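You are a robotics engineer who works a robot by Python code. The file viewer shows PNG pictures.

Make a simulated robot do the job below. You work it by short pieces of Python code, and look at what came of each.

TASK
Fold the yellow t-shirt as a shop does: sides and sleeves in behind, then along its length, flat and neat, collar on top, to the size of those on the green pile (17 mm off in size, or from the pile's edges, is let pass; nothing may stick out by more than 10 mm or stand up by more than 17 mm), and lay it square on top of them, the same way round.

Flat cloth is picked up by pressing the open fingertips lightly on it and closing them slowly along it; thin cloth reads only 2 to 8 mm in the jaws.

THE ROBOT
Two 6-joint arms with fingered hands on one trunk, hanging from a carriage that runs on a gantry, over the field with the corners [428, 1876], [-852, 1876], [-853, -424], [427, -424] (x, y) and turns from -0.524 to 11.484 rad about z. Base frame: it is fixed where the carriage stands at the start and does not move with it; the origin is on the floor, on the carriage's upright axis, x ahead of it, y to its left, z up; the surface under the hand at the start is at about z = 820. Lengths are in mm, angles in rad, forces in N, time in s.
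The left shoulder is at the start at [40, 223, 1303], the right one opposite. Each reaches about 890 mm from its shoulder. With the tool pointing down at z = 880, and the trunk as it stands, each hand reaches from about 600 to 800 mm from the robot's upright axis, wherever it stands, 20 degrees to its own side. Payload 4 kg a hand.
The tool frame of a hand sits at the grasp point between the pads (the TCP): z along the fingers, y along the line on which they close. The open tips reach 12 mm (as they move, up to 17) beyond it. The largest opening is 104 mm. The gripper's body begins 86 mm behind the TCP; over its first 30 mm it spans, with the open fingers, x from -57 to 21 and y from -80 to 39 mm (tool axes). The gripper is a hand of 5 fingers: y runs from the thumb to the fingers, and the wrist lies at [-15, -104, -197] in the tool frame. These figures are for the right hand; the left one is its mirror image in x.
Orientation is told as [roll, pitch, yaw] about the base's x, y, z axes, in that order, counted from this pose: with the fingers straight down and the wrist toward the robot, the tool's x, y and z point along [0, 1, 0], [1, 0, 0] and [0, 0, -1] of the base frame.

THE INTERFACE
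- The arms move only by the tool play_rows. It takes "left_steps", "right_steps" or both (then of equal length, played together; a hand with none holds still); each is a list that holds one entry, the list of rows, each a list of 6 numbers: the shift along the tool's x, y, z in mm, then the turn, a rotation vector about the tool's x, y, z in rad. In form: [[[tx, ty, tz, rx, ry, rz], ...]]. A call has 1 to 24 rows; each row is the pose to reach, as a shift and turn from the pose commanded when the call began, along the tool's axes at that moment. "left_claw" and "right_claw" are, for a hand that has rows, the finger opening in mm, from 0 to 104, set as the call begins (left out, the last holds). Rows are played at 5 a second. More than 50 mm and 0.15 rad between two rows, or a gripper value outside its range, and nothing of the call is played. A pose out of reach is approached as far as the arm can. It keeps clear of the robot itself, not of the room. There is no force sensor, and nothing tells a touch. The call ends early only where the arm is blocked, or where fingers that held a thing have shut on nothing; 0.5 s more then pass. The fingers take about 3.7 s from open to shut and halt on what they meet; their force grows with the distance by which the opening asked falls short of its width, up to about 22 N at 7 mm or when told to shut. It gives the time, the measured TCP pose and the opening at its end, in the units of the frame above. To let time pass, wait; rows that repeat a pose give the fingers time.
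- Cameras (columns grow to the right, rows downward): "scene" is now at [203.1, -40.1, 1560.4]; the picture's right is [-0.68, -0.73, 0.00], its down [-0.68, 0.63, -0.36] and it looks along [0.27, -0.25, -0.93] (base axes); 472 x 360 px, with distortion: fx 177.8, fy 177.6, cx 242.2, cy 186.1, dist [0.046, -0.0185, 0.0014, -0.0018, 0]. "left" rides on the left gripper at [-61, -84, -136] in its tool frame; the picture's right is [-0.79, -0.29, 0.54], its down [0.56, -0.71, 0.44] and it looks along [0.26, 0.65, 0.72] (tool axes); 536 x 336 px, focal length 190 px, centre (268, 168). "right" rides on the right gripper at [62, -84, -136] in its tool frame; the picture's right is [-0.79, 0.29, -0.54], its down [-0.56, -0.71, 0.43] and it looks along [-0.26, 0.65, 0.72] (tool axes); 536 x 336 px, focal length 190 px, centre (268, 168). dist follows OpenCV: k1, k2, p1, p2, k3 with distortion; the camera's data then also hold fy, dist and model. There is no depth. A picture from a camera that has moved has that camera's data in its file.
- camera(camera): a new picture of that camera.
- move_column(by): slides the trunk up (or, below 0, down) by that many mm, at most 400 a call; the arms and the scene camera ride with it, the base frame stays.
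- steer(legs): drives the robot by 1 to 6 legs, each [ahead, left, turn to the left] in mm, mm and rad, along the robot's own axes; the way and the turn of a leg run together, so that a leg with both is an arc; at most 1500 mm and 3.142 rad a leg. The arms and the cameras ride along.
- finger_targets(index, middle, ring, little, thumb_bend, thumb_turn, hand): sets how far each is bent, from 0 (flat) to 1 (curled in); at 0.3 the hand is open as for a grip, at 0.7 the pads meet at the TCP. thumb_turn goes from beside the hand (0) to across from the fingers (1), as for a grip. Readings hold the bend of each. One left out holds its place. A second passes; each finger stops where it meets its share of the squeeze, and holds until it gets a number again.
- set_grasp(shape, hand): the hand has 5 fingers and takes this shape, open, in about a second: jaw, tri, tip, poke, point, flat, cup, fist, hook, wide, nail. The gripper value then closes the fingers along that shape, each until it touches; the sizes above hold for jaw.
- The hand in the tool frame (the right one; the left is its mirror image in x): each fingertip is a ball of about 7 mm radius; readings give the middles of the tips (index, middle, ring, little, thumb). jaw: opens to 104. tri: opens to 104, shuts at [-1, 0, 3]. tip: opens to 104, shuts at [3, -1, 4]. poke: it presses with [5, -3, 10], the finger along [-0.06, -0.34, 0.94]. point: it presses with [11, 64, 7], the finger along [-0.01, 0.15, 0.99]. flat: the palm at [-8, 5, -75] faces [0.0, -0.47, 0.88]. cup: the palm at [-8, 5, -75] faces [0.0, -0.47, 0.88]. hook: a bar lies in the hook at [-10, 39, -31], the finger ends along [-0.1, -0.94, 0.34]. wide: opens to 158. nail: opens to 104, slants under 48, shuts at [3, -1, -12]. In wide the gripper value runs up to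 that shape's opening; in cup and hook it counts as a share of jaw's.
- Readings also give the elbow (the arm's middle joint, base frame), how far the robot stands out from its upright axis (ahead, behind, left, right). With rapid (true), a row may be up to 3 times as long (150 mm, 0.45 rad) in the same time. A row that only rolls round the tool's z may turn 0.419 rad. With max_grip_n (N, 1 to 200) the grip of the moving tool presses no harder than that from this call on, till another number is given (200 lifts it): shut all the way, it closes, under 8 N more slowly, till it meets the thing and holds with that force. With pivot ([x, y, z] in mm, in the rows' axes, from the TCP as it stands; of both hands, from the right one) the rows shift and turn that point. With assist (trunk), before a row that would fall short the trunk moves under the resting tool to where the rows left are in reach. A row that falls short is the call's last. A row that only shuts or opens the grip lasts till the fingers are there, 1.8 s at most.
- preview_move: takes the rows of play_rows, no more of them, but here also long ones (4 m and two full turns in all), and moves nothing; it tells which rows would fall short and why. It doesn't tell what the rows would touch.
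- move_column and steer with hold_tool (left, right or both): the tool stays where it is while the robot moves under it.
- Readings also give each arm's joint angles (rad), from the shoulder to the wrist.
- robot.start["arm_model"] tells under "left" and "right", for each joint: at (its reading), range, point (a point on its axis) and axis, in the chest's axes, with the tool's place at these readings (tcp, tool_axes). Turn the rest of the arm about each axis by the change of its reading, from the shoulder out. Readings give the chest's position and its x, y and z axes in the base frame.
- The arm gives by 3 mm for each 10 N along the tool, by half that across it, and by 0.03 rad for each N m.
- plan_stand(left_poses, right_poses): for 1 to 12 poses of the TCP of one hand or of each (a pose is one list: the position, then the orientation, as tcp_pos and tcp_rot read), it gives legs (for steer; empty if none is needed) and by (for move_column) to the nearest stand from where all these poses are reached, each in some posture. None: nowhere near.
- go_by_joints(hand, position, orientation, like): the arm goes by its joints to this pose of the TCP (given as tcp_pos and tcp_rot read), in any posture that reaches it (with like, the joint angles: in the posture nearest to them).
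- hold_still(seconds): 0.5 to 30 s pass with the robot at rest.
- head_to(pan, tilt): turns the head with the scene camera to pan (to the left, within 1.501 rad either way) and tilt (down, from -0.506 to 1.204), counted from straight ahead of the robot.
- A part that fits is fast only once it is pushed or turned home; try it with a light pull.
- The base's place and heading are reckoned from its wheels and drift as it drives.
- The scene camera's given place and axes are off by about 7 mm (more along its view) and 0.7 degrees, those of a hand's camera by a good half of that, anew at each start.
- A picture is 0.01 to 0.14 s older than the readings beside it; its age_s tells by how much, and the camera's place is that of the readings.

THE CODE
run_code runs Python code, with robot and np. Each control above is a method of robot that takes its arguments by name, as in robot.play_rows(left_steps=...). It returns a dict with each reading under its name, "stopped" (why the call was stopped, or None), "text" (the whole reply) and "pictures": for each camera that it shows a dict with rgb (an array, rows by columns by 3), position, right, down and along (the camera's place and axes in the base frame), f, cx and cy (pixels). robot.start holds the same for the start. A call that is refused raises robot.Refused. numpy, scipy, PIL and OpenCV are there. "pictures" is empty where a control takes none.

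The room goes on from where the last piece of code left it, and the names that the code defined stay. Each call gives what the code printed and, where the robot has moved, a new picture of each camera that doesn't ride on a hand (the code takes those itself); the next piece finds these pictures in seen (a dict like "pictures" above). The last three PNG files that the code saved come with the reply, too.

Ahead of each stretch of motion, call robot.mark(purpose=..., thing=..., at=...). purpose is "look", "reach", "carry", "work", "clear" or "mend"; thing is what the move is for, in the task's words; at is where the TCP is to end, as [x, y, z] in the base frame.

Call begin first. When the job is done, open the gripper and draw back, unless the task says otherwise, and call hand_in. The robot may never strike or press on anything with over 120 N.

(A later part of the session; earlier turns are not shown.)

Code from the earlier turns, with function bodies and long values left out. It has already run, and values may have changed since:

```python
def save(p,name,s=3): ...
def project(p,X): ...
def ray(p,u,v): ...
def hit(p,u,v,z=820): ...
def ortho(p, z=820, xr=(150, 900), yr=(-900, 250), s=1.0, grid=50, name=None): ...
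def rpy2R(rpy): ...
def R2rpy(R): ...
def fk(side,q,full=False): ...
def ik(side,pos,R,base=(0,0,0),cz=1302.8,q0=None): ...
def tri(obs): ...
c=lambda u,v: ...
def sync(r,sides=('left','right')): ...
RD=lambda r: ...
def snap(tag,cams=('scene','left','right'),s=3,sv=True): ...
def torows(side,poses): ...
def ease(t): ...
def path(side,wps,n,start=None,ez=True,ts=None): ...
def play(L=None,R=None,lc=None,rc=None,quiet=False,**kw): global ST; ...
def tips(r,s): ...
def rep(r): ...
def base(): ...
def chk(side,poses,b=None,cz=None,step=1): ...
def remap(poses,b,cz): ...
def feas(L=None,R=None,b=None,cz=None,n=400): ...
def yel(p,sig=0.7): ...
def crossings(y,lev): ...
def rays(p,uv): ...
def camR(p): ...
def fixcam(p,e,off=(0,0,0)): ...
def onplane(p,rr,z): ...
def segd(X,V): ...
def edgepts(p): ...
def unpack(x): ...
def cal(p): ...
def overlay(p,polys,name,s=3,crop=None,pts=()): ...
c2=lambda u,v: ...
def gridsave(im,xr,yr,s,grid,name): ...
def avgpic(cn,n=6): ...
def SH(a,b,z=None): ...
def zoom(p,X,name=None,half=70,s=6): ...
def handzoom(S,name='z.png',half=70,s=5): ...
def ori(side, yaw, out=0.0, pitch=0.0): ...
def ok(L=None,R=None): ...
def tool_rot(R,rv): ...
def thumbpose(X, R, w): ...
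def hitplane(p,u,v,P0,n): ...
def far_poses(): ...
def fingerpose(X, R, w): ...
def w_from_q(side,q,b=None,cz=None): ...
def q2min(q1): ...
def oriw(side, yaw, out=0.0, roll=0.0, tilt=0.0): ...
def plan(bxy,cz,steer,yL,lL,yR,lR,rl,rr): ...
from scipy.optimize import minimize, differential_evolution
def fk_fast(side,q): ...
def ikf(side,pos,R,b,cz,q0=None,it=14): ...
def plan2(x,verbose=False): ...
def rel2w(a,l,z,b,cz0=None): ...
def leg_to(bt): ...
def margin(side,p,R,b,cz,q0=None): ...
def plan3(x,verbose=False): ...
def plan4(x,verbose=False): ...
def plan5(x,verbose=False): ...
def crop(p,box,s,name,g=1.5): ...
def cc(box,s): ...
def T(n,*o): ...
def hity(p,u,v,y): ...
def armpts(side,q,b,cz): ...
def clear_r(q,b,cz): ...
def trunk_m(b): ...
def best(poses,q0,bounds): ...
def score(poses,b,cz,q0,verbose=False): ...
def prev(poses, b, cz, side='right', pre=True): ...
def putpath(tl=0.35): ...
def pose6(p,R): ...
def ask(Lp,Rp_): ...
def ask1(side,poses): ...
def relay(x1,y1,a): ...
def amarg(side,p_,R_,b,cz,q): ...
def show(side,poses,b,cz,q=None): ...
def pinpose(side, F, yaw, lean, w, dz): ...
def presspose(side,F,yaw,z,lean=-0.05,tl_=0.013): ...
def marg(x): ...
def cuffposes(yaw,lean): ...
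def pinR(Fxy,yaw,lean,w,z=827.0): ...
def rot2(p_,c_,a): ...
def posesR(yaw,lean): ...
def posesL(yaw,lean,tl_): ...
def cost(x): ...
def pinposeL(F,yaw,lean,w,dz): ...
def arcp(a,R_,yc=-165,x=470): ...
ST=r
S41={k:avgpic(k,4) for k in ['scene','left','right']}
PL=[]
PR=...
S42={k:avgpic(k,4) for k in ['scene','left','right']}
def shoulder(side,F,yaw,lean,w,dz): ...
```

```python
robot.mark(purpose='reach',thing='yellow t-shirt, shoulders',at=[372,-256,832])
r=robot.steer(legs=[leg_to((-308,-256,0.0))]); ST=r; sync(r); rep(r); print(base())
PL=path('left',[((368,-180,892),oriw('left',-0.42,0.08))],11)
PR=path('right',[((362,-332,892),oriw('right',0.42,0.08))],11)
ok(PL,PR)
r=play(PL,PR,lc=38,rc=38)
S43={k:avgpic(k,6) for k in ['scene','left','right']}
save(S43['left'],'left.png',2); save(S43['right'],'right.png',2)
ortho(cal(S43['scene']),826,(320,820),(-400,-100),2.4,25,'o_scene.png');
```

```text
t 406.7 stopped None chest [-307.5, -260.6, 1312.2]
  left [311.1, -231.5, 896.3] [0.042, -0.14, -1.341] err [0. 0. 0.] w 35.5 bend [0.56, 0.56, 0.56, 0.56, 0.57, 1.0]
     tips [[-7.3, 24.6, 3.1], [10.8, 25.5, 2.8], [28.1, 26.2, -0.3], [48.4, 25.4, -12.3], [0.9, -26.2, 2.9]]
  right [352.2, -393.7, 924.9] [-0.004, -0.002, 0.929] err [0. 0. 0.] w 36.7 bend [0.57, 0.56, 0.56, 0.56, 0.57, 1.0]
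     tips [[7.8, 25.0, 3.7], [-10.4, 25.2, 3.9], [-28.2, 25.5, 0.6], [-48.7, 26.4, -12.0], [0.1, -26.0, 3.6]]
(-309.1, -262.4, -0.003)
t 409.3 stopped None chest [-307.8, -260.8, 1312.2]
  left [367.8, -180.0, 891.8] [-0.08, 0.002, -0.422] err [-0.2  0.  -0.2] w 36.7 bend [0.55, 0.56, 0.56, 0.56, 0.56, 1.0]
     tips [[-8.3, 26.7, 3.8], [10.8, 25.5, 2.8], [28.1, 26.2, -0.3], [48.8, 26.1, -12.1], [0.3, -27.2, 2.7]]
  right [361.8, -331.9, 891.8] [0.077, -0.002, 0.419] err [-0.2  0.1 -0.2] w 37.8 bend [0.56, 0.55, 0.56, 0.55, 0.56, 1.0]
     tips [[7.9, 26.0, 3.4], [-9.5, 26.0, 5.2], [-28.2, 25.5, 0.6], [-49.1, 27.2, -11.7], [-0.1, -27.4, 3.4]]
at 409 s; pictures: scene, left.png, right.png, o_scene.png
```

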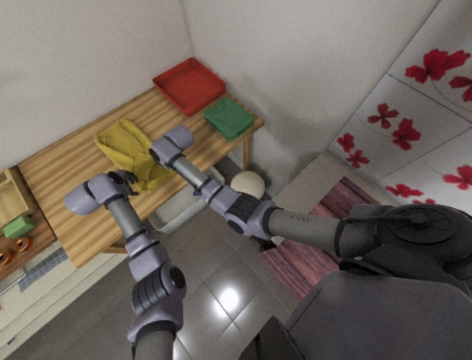

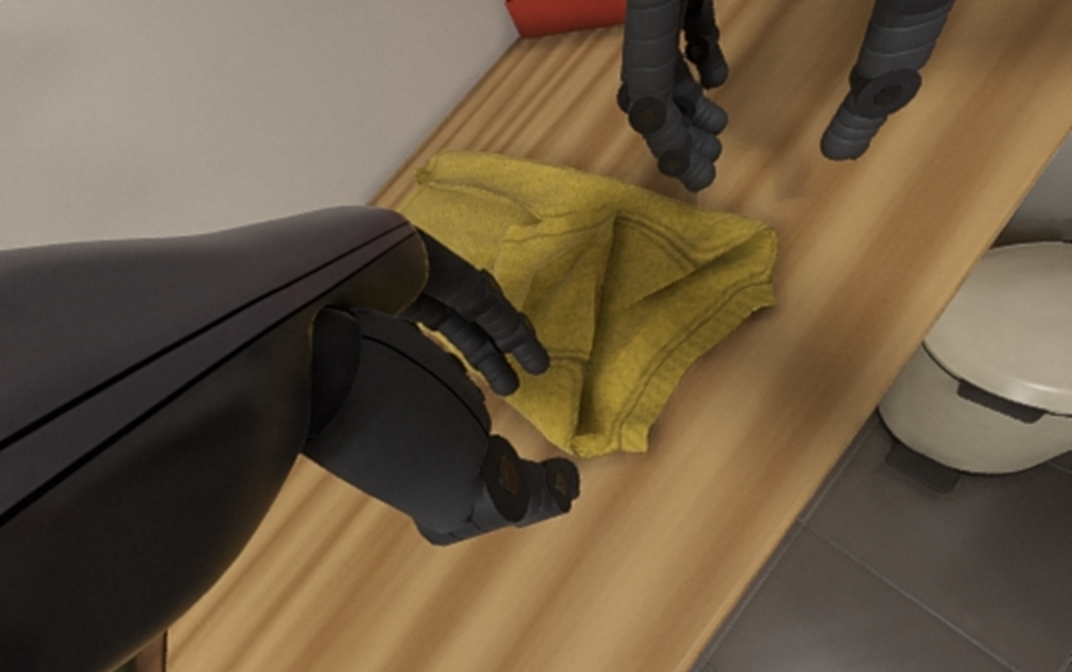

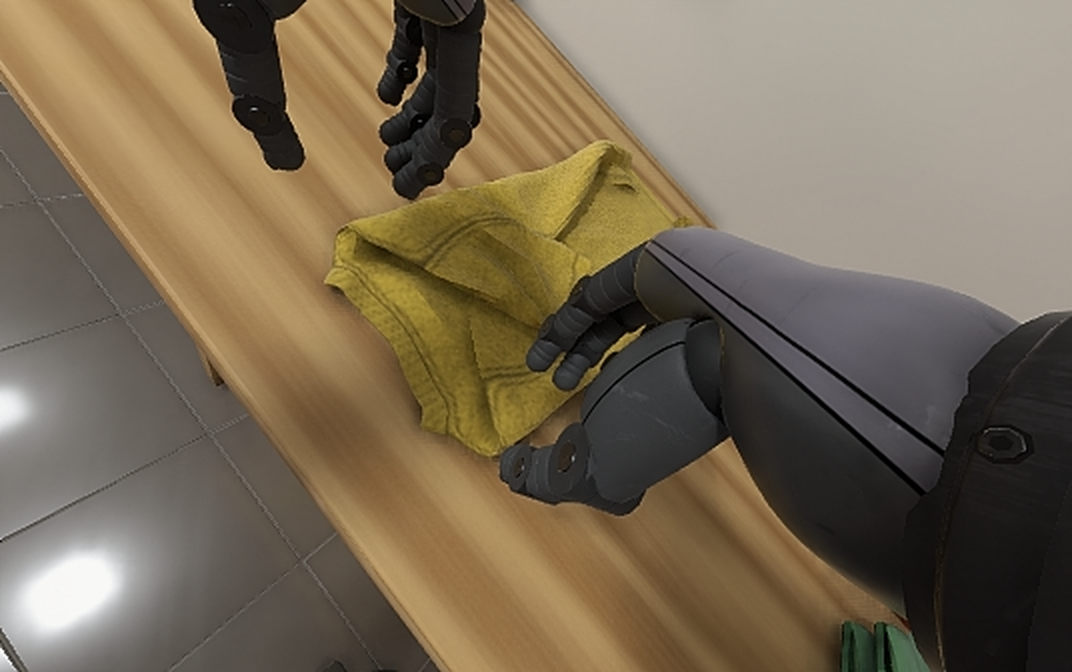

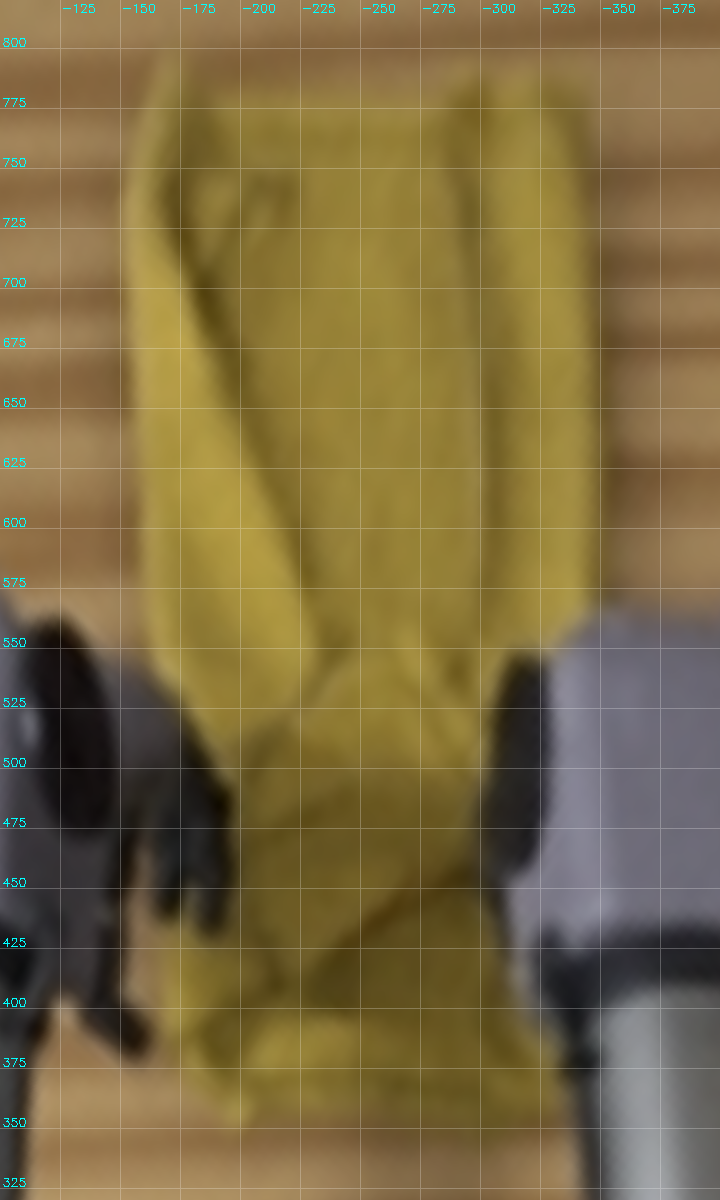

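```python
pr=cal(avgpic('right',12)); pl=cal(avgpic('left',12))
crop(pr,(255,55,365,145),10,'rc.png',1.5)
crop(pl,(190,60,300,140),10,'lc.png',1.5)
ps=cal(avgpic('scene',12)); crop(ps,(85,105,165,185),12,'sc.png',1.4)
```

```text
at 409 s; pictures: rc.png, lc.png, sc.png
```

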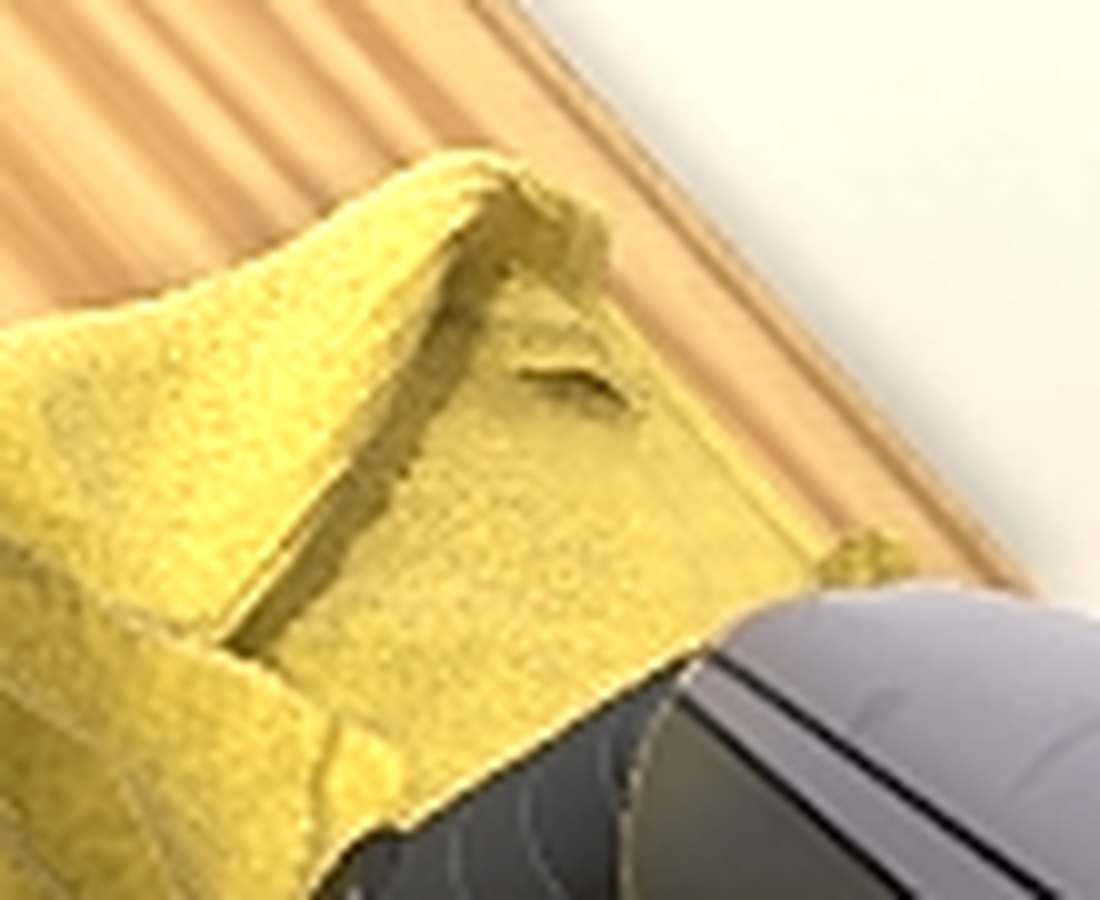

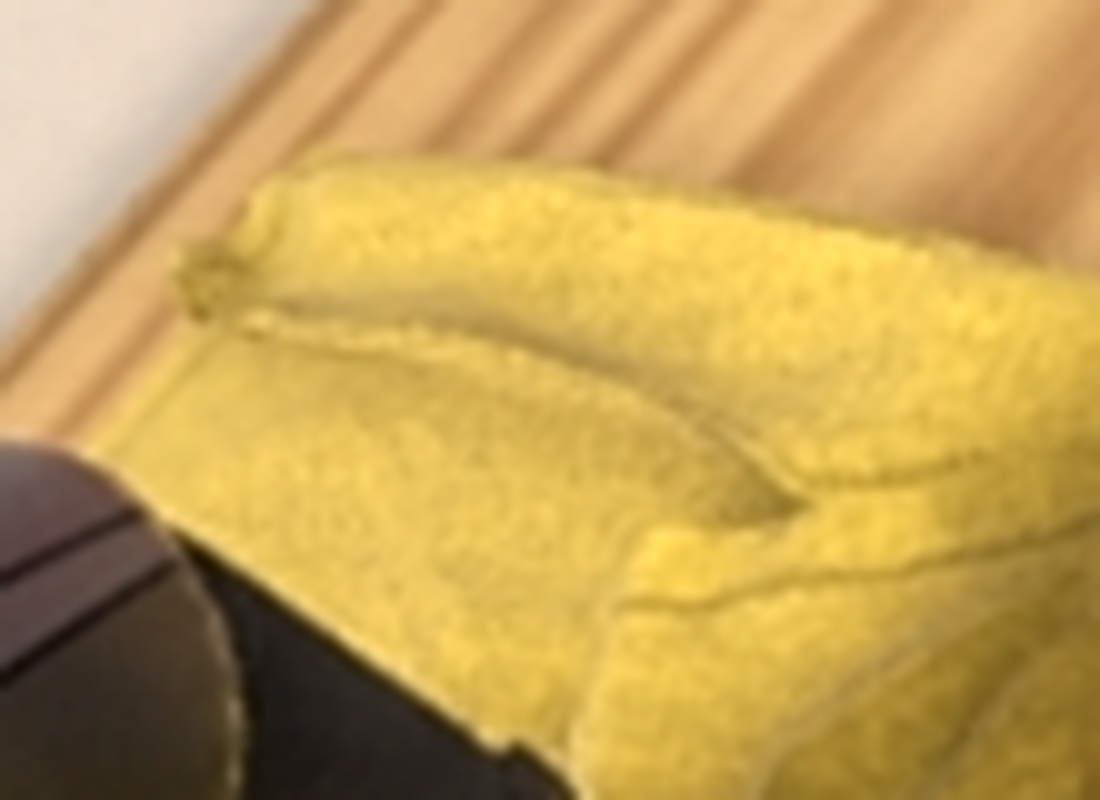

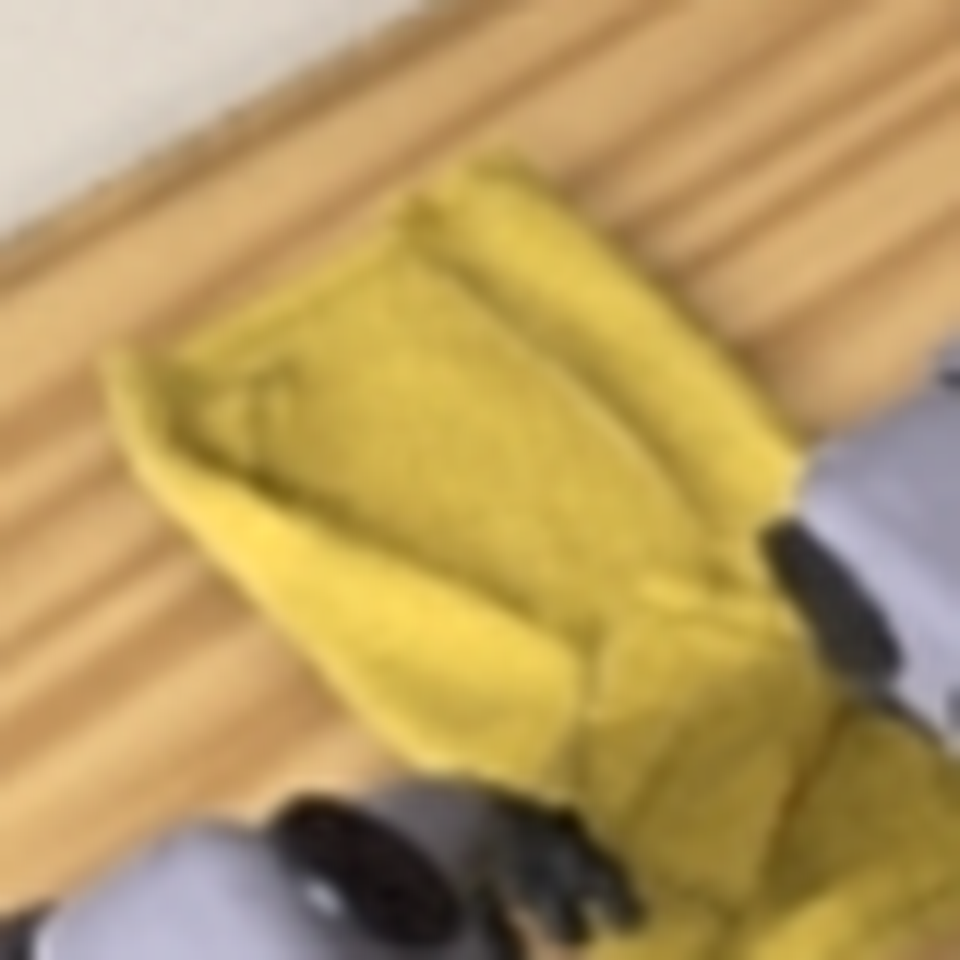

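```python
T('wall top',(pr,255+48,55+15.5),(ps,85+150/12,105+440/12))
T('arch',(pr,255+57,55+37.2),(ps,85+280/12,105+400/12))
def pR(yaw,lean): return [presspose('right',(757,-322),yaw,829.0,lean)]
def pL(yaw,lean): return [(np.array([738,-205,835.]),oriw('left',yaw,lean,0,0)),(np.array([755,-215,855.]),oriw('left',yaw,lean,0,0)),(np.array([772,-228,840.]),oriw('left',yaw,lean,0,-0.2))]
def cost(x):
    b=(x[0],x[1],x[2]); cz=1312; m=1e9
    q=np.array([0.3,-0.1,0,1.6,0.0,-1.3,-0.2])
    for p_,R_ in pR(x[3],-0.05):
        mm,q,_,_=amarg('right',p_,R_,b,cz,q); m=min(m,mm)
    q=np.array([0.7,-0.2,0,1.0,0.4,-1.4,-1.3])
    for p_,R_ in pL(x[4],-0.1):
        mm,q,_,_=amarg('left',p_,R_,b,cz,q); m=min(m,mm)
    return -min(m,30)+0.02*x[0]+10*abs(x[2])+10*abs(x[3])+20*abs(x[4]+1.3)
res=differential_evolution(cost,[(50,250),(-320,-100),(-0.3,0.3),(0.0,0.25),(-1.5,-1.0)],maxiter=40,popsize=10,seed=1,polish=False)
x=res.x; print(np.round(x,2),res.fun)
show('right',pR(x[3],-0.05),x[:3],1312,q=[0.3,-0.1,0,1.6,0.0,-1.3,-0.2])
show('left',pL(x[4],-0.1),x[:3],1312,q=[0.7,-0.2,0,1.0,0.4,-1.4,-1.3])
```

```text
wall top [ 707.7 -167.   854.3] [[0.8, 0.2], [-0.1, 0.4]]
arch [ 723.6 -210.6  828.2] [[-0.4, -0.2], [0.1, -0.2]]
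[  61.46 -100.95   -0.29    0.25   -1.19] 2.301542496261949
r [ 700. -336.  829.] [ 0.73 -0.31  0.    0.75 -0.04 -0.87 -0.4 ] m 7 lim 0 elb [ 296. -294. 1088.] wr [ 598. -367. 1025.]
l [ 738. -205.  835.] [ 0.76 -0.18  0.    0.8   0.29 -1.06 -0.91] m 52 lim 1 elb [ 391.  -33. 1089.] wr [ 694. -110. 1033.]
l [ 755. -215.  855.] [ 0.86 -0.19  0.    0.69  0.3  -1.04 -0.91] m 35 lim 1 elb [ 410.  -39. 1114.] wr [ 711. -120. 1053.]
l [ 772. -228.  840.] [ 0.84 -0.24  0.    0.7   0.07 -1.09 -0.78] m 7 lim 1 elb [ 399.  -54. 1112.] wr [ 699. -144. 1065.]
at 409 s; pictures: none, as the robot has not moved
```

```python
def pR2(yaw,lean): return [pinpose('right',(752,-318,827.5),yaw,lean,46,0.0)]
for b_ in [(130,-230,0),(150,-230,0),(130,-200,-0.08)]:
    print(b_)
    for yw in (0.3,0.5): show('right',pR2(yw,0.0),b_,1312,q=[0.3,-0.1,0,1.6,0.0,-1.3,-0.2])
    show('left',pL(-1.35,-0.1),b_,1312,q=[0.7,-0.2,0,1.0,0.4,-1.4,-1.3])
```

```text
(130, -230, 0)
r [ 724. -327.  831.] [ 0.36 -0.33  0.    1.36 -0.15 -1.09 -0.26] m -55 lim 0 elb [ 312. -342. 1018.] wr [ 626. -373. 1027.]
r [ 726. -332.  831.] [ 0.39 -0.27  0.    1.36  0.04 -1.16 -0.48] m -24 lim 0 elb [ 325. -362. 1017.] wr [ 640. -396. 1027.]
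l [ 738. -205.  835.] [ 0.65 -0.28  0.    1.    0.35 -1.35 -1.27] m 11 lim 0 elb [ 394. -102. 1067.] wr [ 710. -104. 1033.]
l [ 755. -215.  855.] [ 0.72 -0.29  0.    0.93  0.35 -1.35 -1.25] m 15 lim 0 elb [ 411. -106. 1085.] wr [ 727. -114. 1053.]
l [ 772. -228.  840.] [ 0.98 -0.35  0.    0.39  0.18 -1.12 -1.19] m -9 lim 1 elb [ 456. -123. 1158.] wr [ 753. -167. 1055.]
(150, -230, 0)
r [ 724. -327.  831.] [ 0.3  -0.35  0.    1.44 -0.17 -1.11 -0.28] m -64 lim 0 elb [ 313. -335. 1012.] wr [ 626. -373. 1027.]
r [ 726. -332.  831.] [ 0.33 -0.28  0.    1.44  0.02 -1.19 -0.49] m -38 lim 0 elb [ 326. -356. 1010.] wr [ 640. -396. 1027.]
l [ 738. -205.  835.] [ 0.57 -0.3   0.    1.13  0.32 -1.41 -1.26] m -9 lim 0 elb [ 393. -109. 1051.] wr [ 710. -104. 1033.]
l [ 755. -215.  855.] [ 0.64 -0.31  0.    1.07  0.32 -1.41 -1.24] m -2 lim 0 elb [ 409. -112. 1067.] wr [ 727. -114. 1053.]
l [ 772. -228.  840.] [ 0.81 -0.37  0.    0.7   0.11 -1.27 -1.17] m -8 lim 0 elb [ 444. -131. 1113.] wr [ 753. -167. 1055.]
(130, -200, -0.08)
r [ 724. -327.  831.] [ 0.4  -0.34  0.    1.3  -0.12 -1.08 -0.33] m -52 lim 0 elb [ 314. -324. 1025.] wr [ 626. -373. 1027.]
r [ 726. -332.  831.] [ 0.44 -0.28  0.    1.29  0.07 -1.16 -0.54] m -21 lim 0 elb [ 327. -344. 1025.] wr [ 640. -396. 1027.]
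l [ 738. -205.  835.] [ 0.6  -0.26  0.    1.08  0.34 -1.35 -1.21] m 12 lim 0 elb [ 393.  -87. 1055.] wr [ 710. -104. 1033.]
l [ 755. -215.  855.] [ 0.67 -0.27  0.    1.02  0.34 -1.35 -1.18] m 18 lim 0 elb [ 410.  -91. 1072.] wr [ 727. -114. 1053.]
l [ 772. -228.  840.] [ 0.89 -0.33  0.    0.58  0.15 -1.19 -1.12] m 10 lim 0 elb [ 450. -112. 1130.] wr [ 753. -167. 1055.]
at 409 s; pictures: none, as the robot has not moved
```

```python
PRp=pinpose('right',(748,-320,827.5),1.25,-0.1,30,-2.5)
b_=(135,-262,0)
show('right',[PRp],b_,1312,q=[0.7,-0.1,0,1.0,0.5,-1.5,-1.2])
show('left',pL(-1.35,-0.12),b_,1312,q=[0.7,-0.2,0,1.0,0.4,-1.4,-1.3])
D=np.array([b_[0]-base()[0],b_[1]-base()[1],0])
preL=(np.array([735,-203,892.])-D,oriw('left',-1.35,-0.12)); preR=(PRp[0]+[0,0,58]-D,PRp[1])
PL=path('left',[preL],9); PR=path('right',[preR],9)
print(preL[0],preR[0]); ok(PL,PR)
```

```text
r [ 741. -340.  832.] [ 0.6  -0.22  0.    1.11  0.34 -1.39 -1.2 ] m 29 lim 0 elb [ 388. -411. 1051.] wr [ 706. -430. 1034.]
l [ 738. -205.  835.] [ 0.6  -0.23  0.    1.1   0.39 -1.4  -1.29] m 23 lim 0 elb [ 389. -118. 1052.] wr [ 707. -105. 1033.]
l [ 755. -215.  855.] [ 0.67 -0.25  0.    1.04  0.38 -1.4  -1.27] m 28 lim 0 elb [ 405. -123. 1068.] wr [ 724. -115. 1053.]
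l [ 772. -228.  840.] [ 0.84 -0.31  0.    0.67  0.16 -1.26 -1.22] m 15 lim 0 elb [ 439. -145. 1116.] wr [ 750. -168. 1054.]
[ 290.4 -203.5  892. ] [ 296.29862338 -340.60565783  890.35623034]
at 409 s; pictures: scene
```

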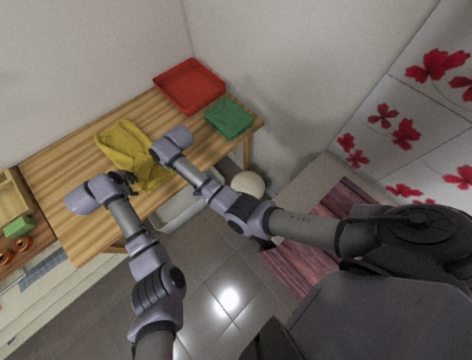

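```python
robot.mark(purpose='mend',thing='yellow t-shirt, left hem corner',at=[738,-205,835])
r=play(PL,PR,lc=30,rc=30,quiet=True)
r=robot.steer(legs=[leg_to(b_)]); ST=r; sync(r); rep(r); print(base())
S44={k:avgpic(k,6) for k in ['scene','left','right']}
save(S44['left'],'left.png',2); save(S44['right'],'right.png',2)
ortho(cal(S44['right']),826,(600,820),(-370,-120),4,20,'o_right.png');
```

```text
t 415.1 stopped None chest [136.4, -259.0, 1312.2]
  left [735.0, -199.7, 892.3] [0.119, -0.002, -1.342] err [0. 0. 0.] w 30.8 bend [0.59, 0.59, 0.59, 0.58, 0.58, 1.0]
     tips [[-7.5, 22.0, 3.8], [9.8, 22.6, 4.1], [28.2, 22.1, 0.1], [47.6, 22.7, -12.1], [0.2, -22.4, 2.8]]
  right [740.6, -336.7, 890.6] [-0.098, 0.04, 1.253] err [0. 0. 0.] w 30.4 bend [0.58, 0.58, 0.59, 0.59, 0.58, 1.0]
     tips [[7.4, 22.5, 3.8], [-10.4, 22.1, 3.8], [-27.7, 21.8, 0.4], [-48.3, 23.6, -12.1], [-0.8, -22.7, 2.4]]
(134.2, -259.4, 0.0)
at 415 s; pictures: scene, left.png, right.png, o_right.png
```

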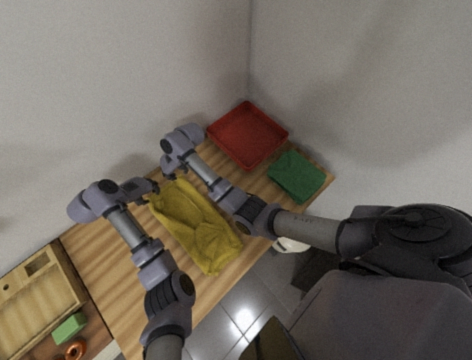

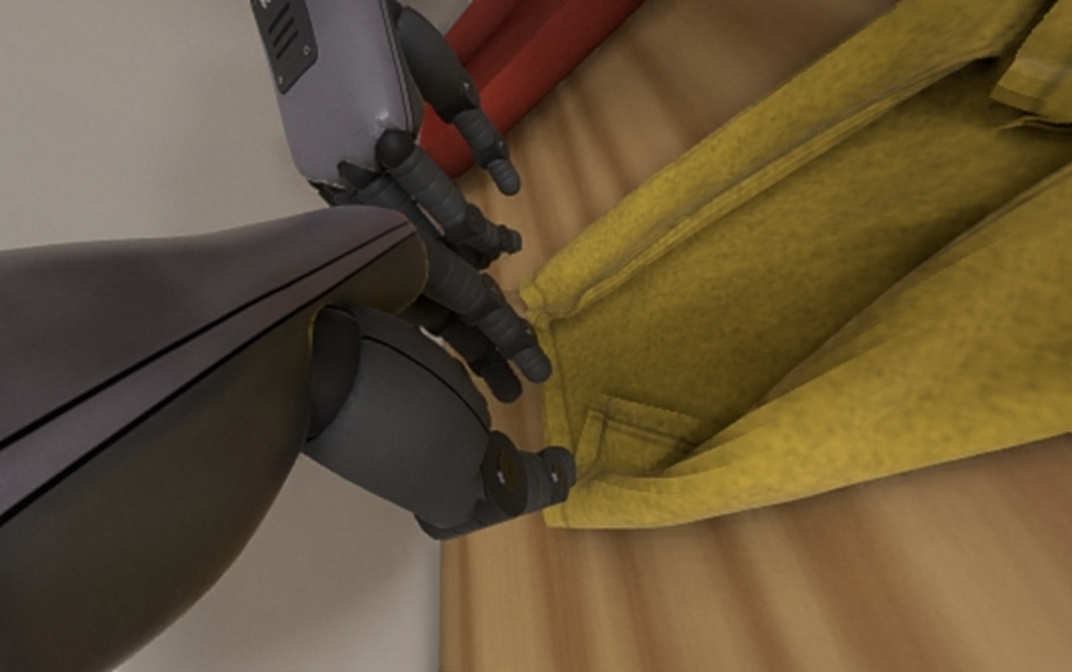

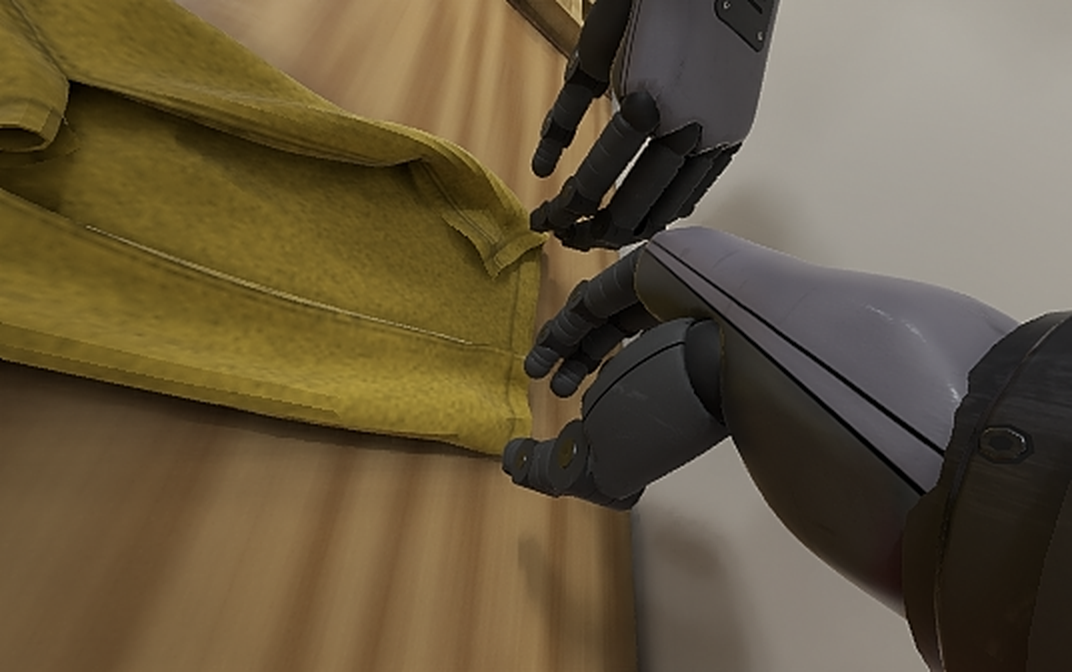

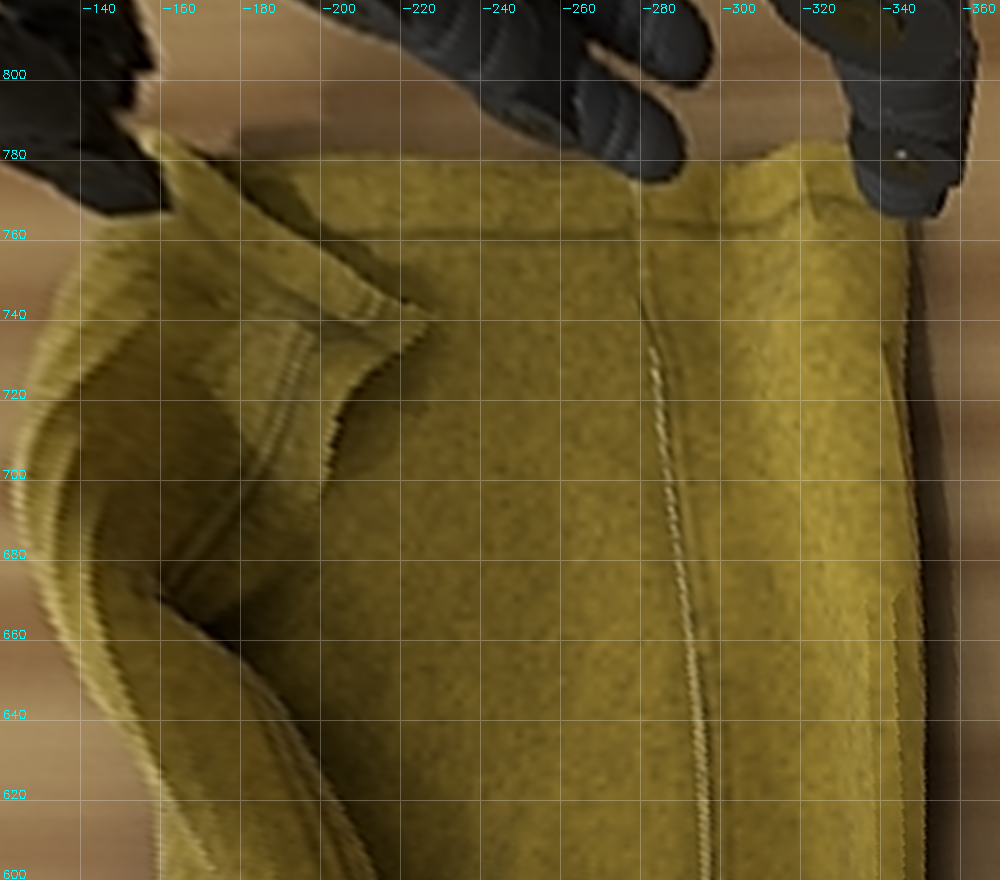

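```python
def thpin(side,X,yaw,lean,w,dz):
    # thumb ball at X, fingers dz lower
    d=w+14; tl_=-float(np.clip(np.arcsin(np.clip((dz-1.0)/d,-1,1)),-0.3,0.3))
    R_=oriw(side,yaw,lean,0,tl_)
    return (np.asarray(X,float)-R_@np.array([0,-max(w/2+7.5,8.5),2.9]),R_)
XT=(729,-189,828.5)
C0=thpin('left',XT,-1.5,-0.06,37,1.2)
PL=path('left',[(C0[0]+[0,-2,30],C0[1]),C0],9); PR=path('right',[PRp],9)
show('left',[C0],base(),1312,q=ST['left_joint angles'])
ok(PL,PR)
r=play(PL,PR,lc=37)
print(np.round(tips(ST,'left'),1)); print(np.round(tips(ST,'right'),1))
p=avgpic('left',4); crop(p,(220,110,420,300),5,'lc.png',1.6)
p=avgpic('right',4); crop(p,(170,40,370,220),5,'rc.png',1.6)
```

```text
l [ 731. -215.  831.] [ 0.69 -0.23  0.    0.95  0.44 -1.46 -1.4 ] m 36 lim 0 elb [ 410. -115. 1072.] wr [ 726. -111. 1030.]
t 417.3 stopped None chest [136.9, -259.1, 1312.4]
  left [731.5, -215.2, 833.7] [0.059, 0.004, -1.499] err [ 0.8 -0.2  2.4] w 37.4 bend [0.56, 0.56, 0.56, 0.56, 0.55, 1.0]
     tips [[-8.3, 26.3, 3.7], [8.7, 26.0, 3.7], [27.5, 26.1, -0.2], [48.8, 26.0, -12.4], [-0.7, -26.1, 3.8]]
  right [742.2, -339.0, 835.5] [-0.1, 0.033, 1.255] err [1.3 1.1 3.1] w 30.0 bend [0.6, 0.59, 0.59, 0.59, 0.58, 1.0]
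     tips [[6.7, 20.9, 4.3], [-9.9, 20.4, 3.7], [-27.7, 21.8, 0.4], [-48.3, 23.6, -12.1], [-0.8, -22.7, 2.4]]
[[ 725.3 -242.   829.4]
 [ 742.2 -240.5  830.4]
 [ 760.7 -239.3  835.4]
 [ 781.2 -237.8  848.9]
 [ 729.2 -189.2  830. ]]
[[ 742.7 -317.4  829.9]
 [ 758.2 -322.9  832.1]
 [ 775.2 -326.8  837.1]
 [ 794.2 -330.6  851.6]
 [ 736.1 -361.   833.9]]
at 417 s; pictures: scene, lc.png, rc.png
```

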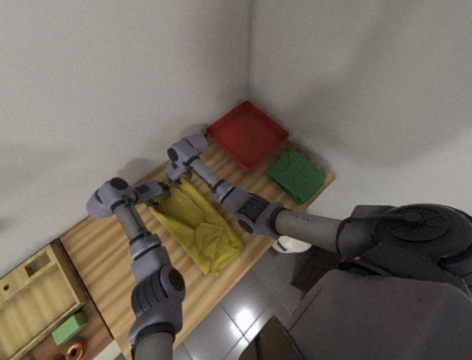

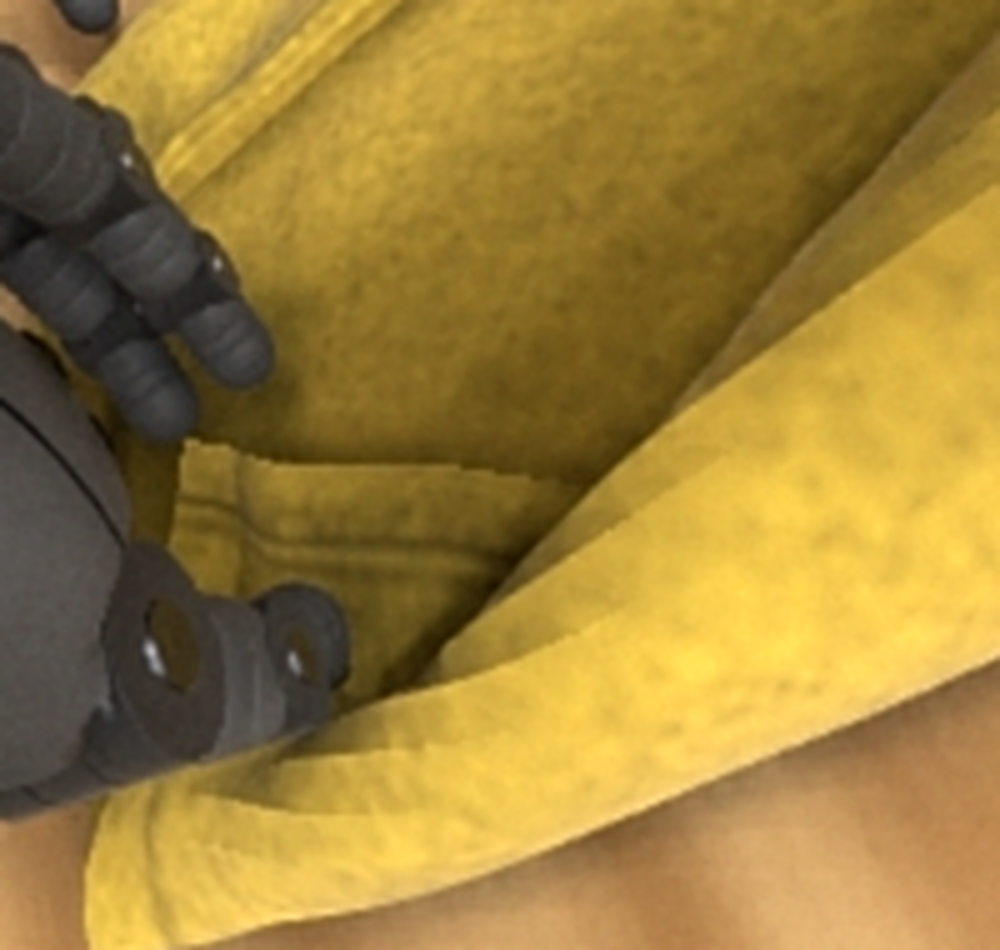

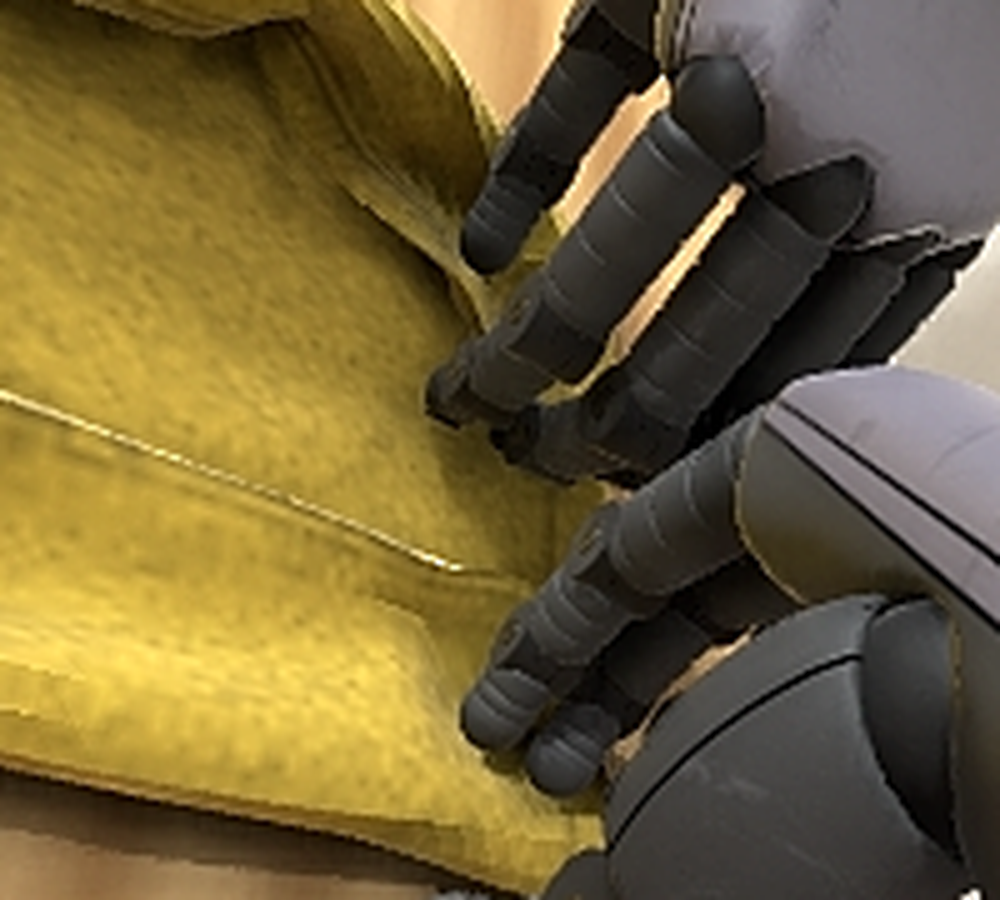

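```python
PL=[thpin('left',XT,-1.5,-0.06,max(37-5.3*k,2),dz) for k,dz in zip(range(1,10),[0.6,0.4,0.3,0.3,0.3,0.3,0.5,0.8,1.0])]
ok(PL,None)
r=play(PL,None,lc=0,quiet=True)
print(np.round(tips(ST,'left'),1),ST['left_fingertips'])
p=avgpic('right',4); crop(p,(150,10,370,220),4,'rc0.png',1.7)
PL=path('left',[((735,-200,845),oriw('left',-1.5,-0.08)),((747,-206,854),oriw('left',-1.47,-0.1))],5)
ok(PL,None)
r=play(PL,None)
p=avgpic('left',4); crop(p,(220,110,460,330),4,'lc.png',1.6)
p=avgpic('right',4); crop(p,(150,10,370,220),4,'rc.png',1.7)
```

```text
[[ 726.  -203.7  829.3]
 [ 742.5 -202.1  828.9]
 [ 757.3 -196.9  836.8]
 [ 774.4 -197.1  848.4]
 [ 731.4 -190.7  830.4]] [[-6.4, 4.6, 4.8], [10.2, 4.2, 6.2], [25.8, 0.0, -0.7], [43.5, 1.5, -11.3], [0.0, -8.0, 4.1]]
t 421.3 stopped None chest [136.8, -259.1, 1312.2]
  left [745.7, -205.9, 853.0] [0.096, 0.002, -1.477] err [-1.3  0.1 -1. ] w 0.0 bend [0.67, 0.7, 0.72, 0.72, 0.7, 1.0]
     tips [[-6.4, 4.6, 4.8], [10.2, 4.2, 6.2], [25.8, 0.0, -0.7], [43.5, 1.5, -11.3], [0.0, -8.0, 4.1]]
  right [742.5, -339.6, 836.0] [-0.1, 0.033, 1.255] err [1.6 0.5 3.6] w 30.0 bend [0.59, 0.58, 0.59, 0.59, 0.58, 1.0]
     tips [[6.4, 21.2, 4.4], [-9.7, 22.0, 3.9], [-27.7, 21.8, 0.4], [-48.3, 23.6, -12.1], [-0.8, -22.7, 2.4]]
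at 421 s; pictures: scene, rc0.png, lc.png, rc.png
```

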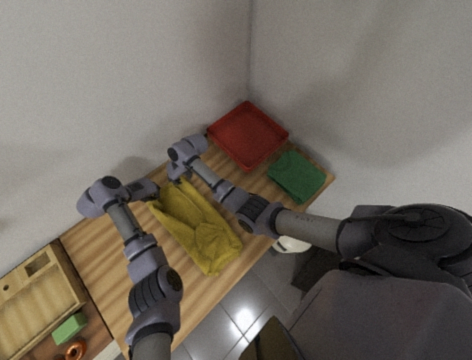

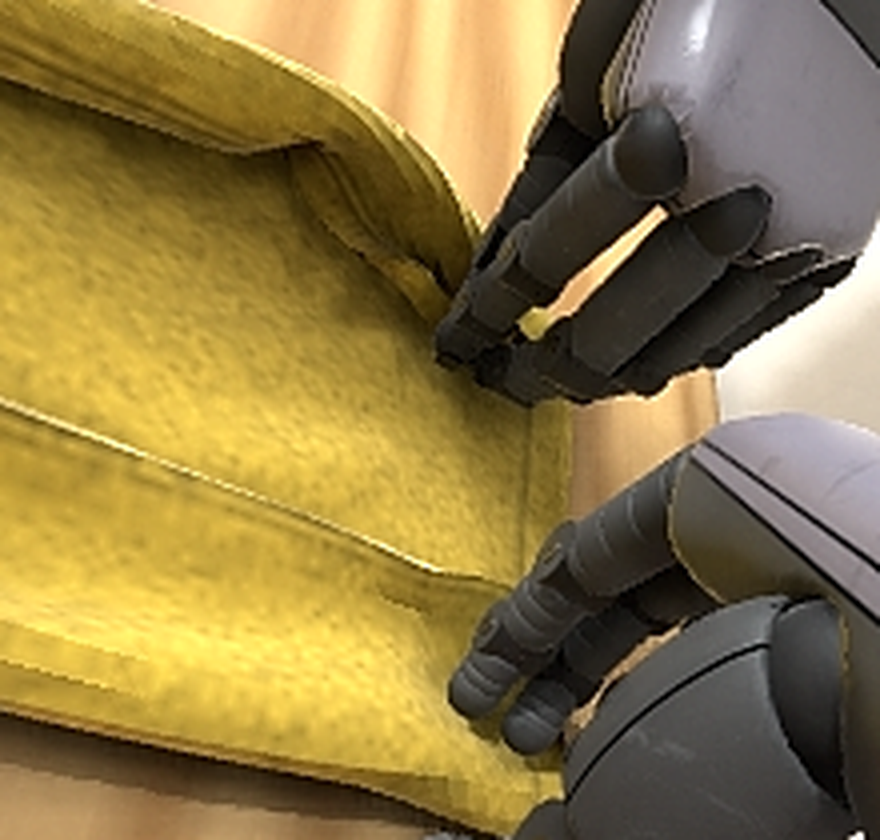

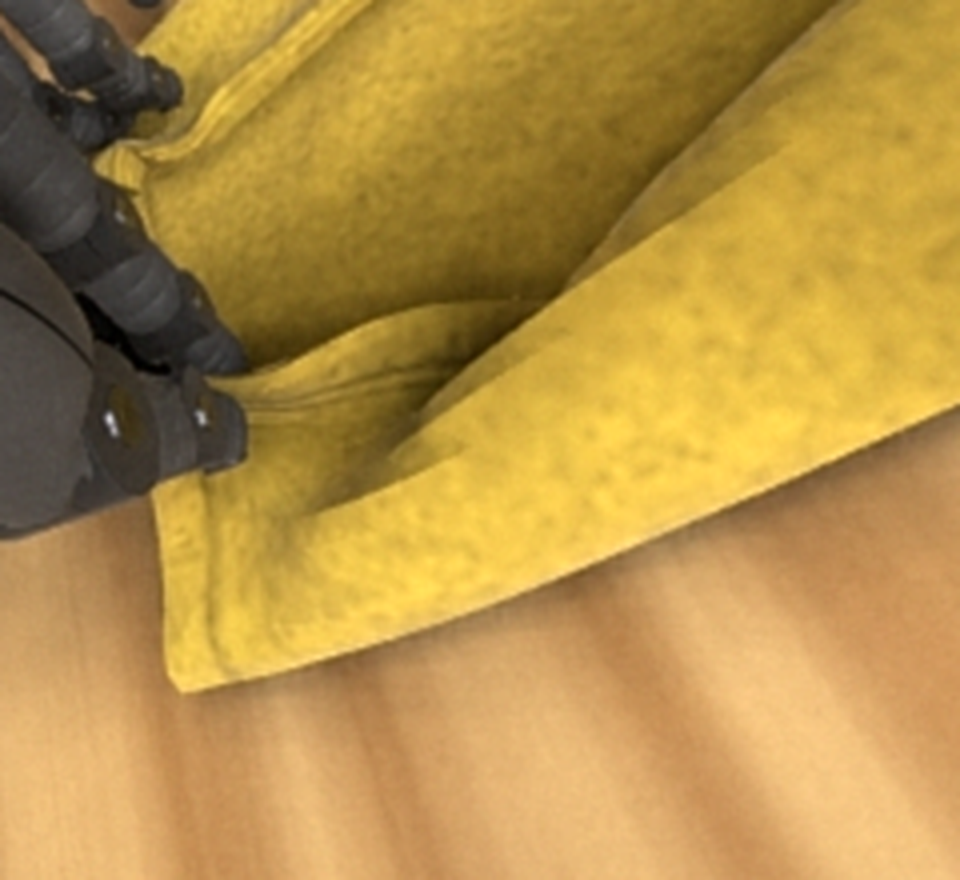

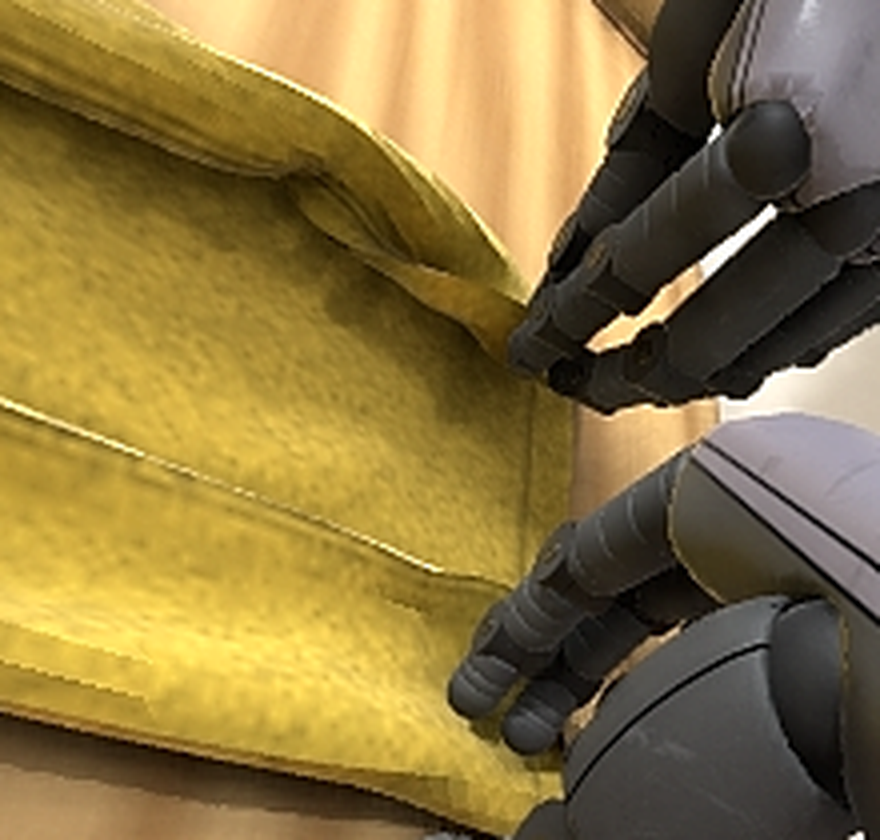

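```python
PL=path('left',[((760,-214,855),oriw('left',-1.43,-0.12,0,-0.03)),((767,-224,847),oriw('left',-1.4,-0.14,0,-0.1))],7)
show('left',PL[-1:],base(),1312,q=ST['left_joint angles'])
ok(PL,None)
r=play(PL,None)
p=avgpic('left',4); save(p,'left.png',2)
p=avgpic('right',4); crop(p,(0,0,370,220),3,'rc.png',1.7)
ortho(cal(avgpic('scene',6)),826,(320,820),(-400,-100),2.4,25,'o_scene.png');
```

```text
l [ 767. -224.  847.] [ 0.76 -0.29  0.    0.85  0.27 -1.33 -1.31] m 22 lim 0 elb [ 425. -133. 1094.] wr [ 740. -143. 1054.]
t 423.0 stopped None chest [136.9, -259.1, 1312.2]
  left [766.6, -224.1, 846.5] [0.14, 0.096, -1.403] err [-0.4 -0.1 -0.5] w 0.0 bend [0.67, 0.7, 0.72, 0.72, 0.7, 1.0]
     tips [[-6.4, 4.6, 4.8], [10.2, 4.2, 6.2], [25.8, 0.0, -0.7], [43.5, 1.5, -11.3], [0.0, -8.0, 4.1]]
  right [742.7, -339.8, 835.7] [-0.1, 0.033, 1.255] err [1.8 0.3 3.3] w 30.8 bend [0.58, 0.58, 0.59, 0.59, 0.58, 1.0]
     tips [[7.6, 22.1, 3.8], [-9.7, 22.0, 3.9], [-27.7, 21.8, 0.4], [-48.3, 23.6, -12.1], [-0.8, -22.7, 2.4]]
at 423 s; pictures: scene, left.png, rc.png, o_scene.png
```

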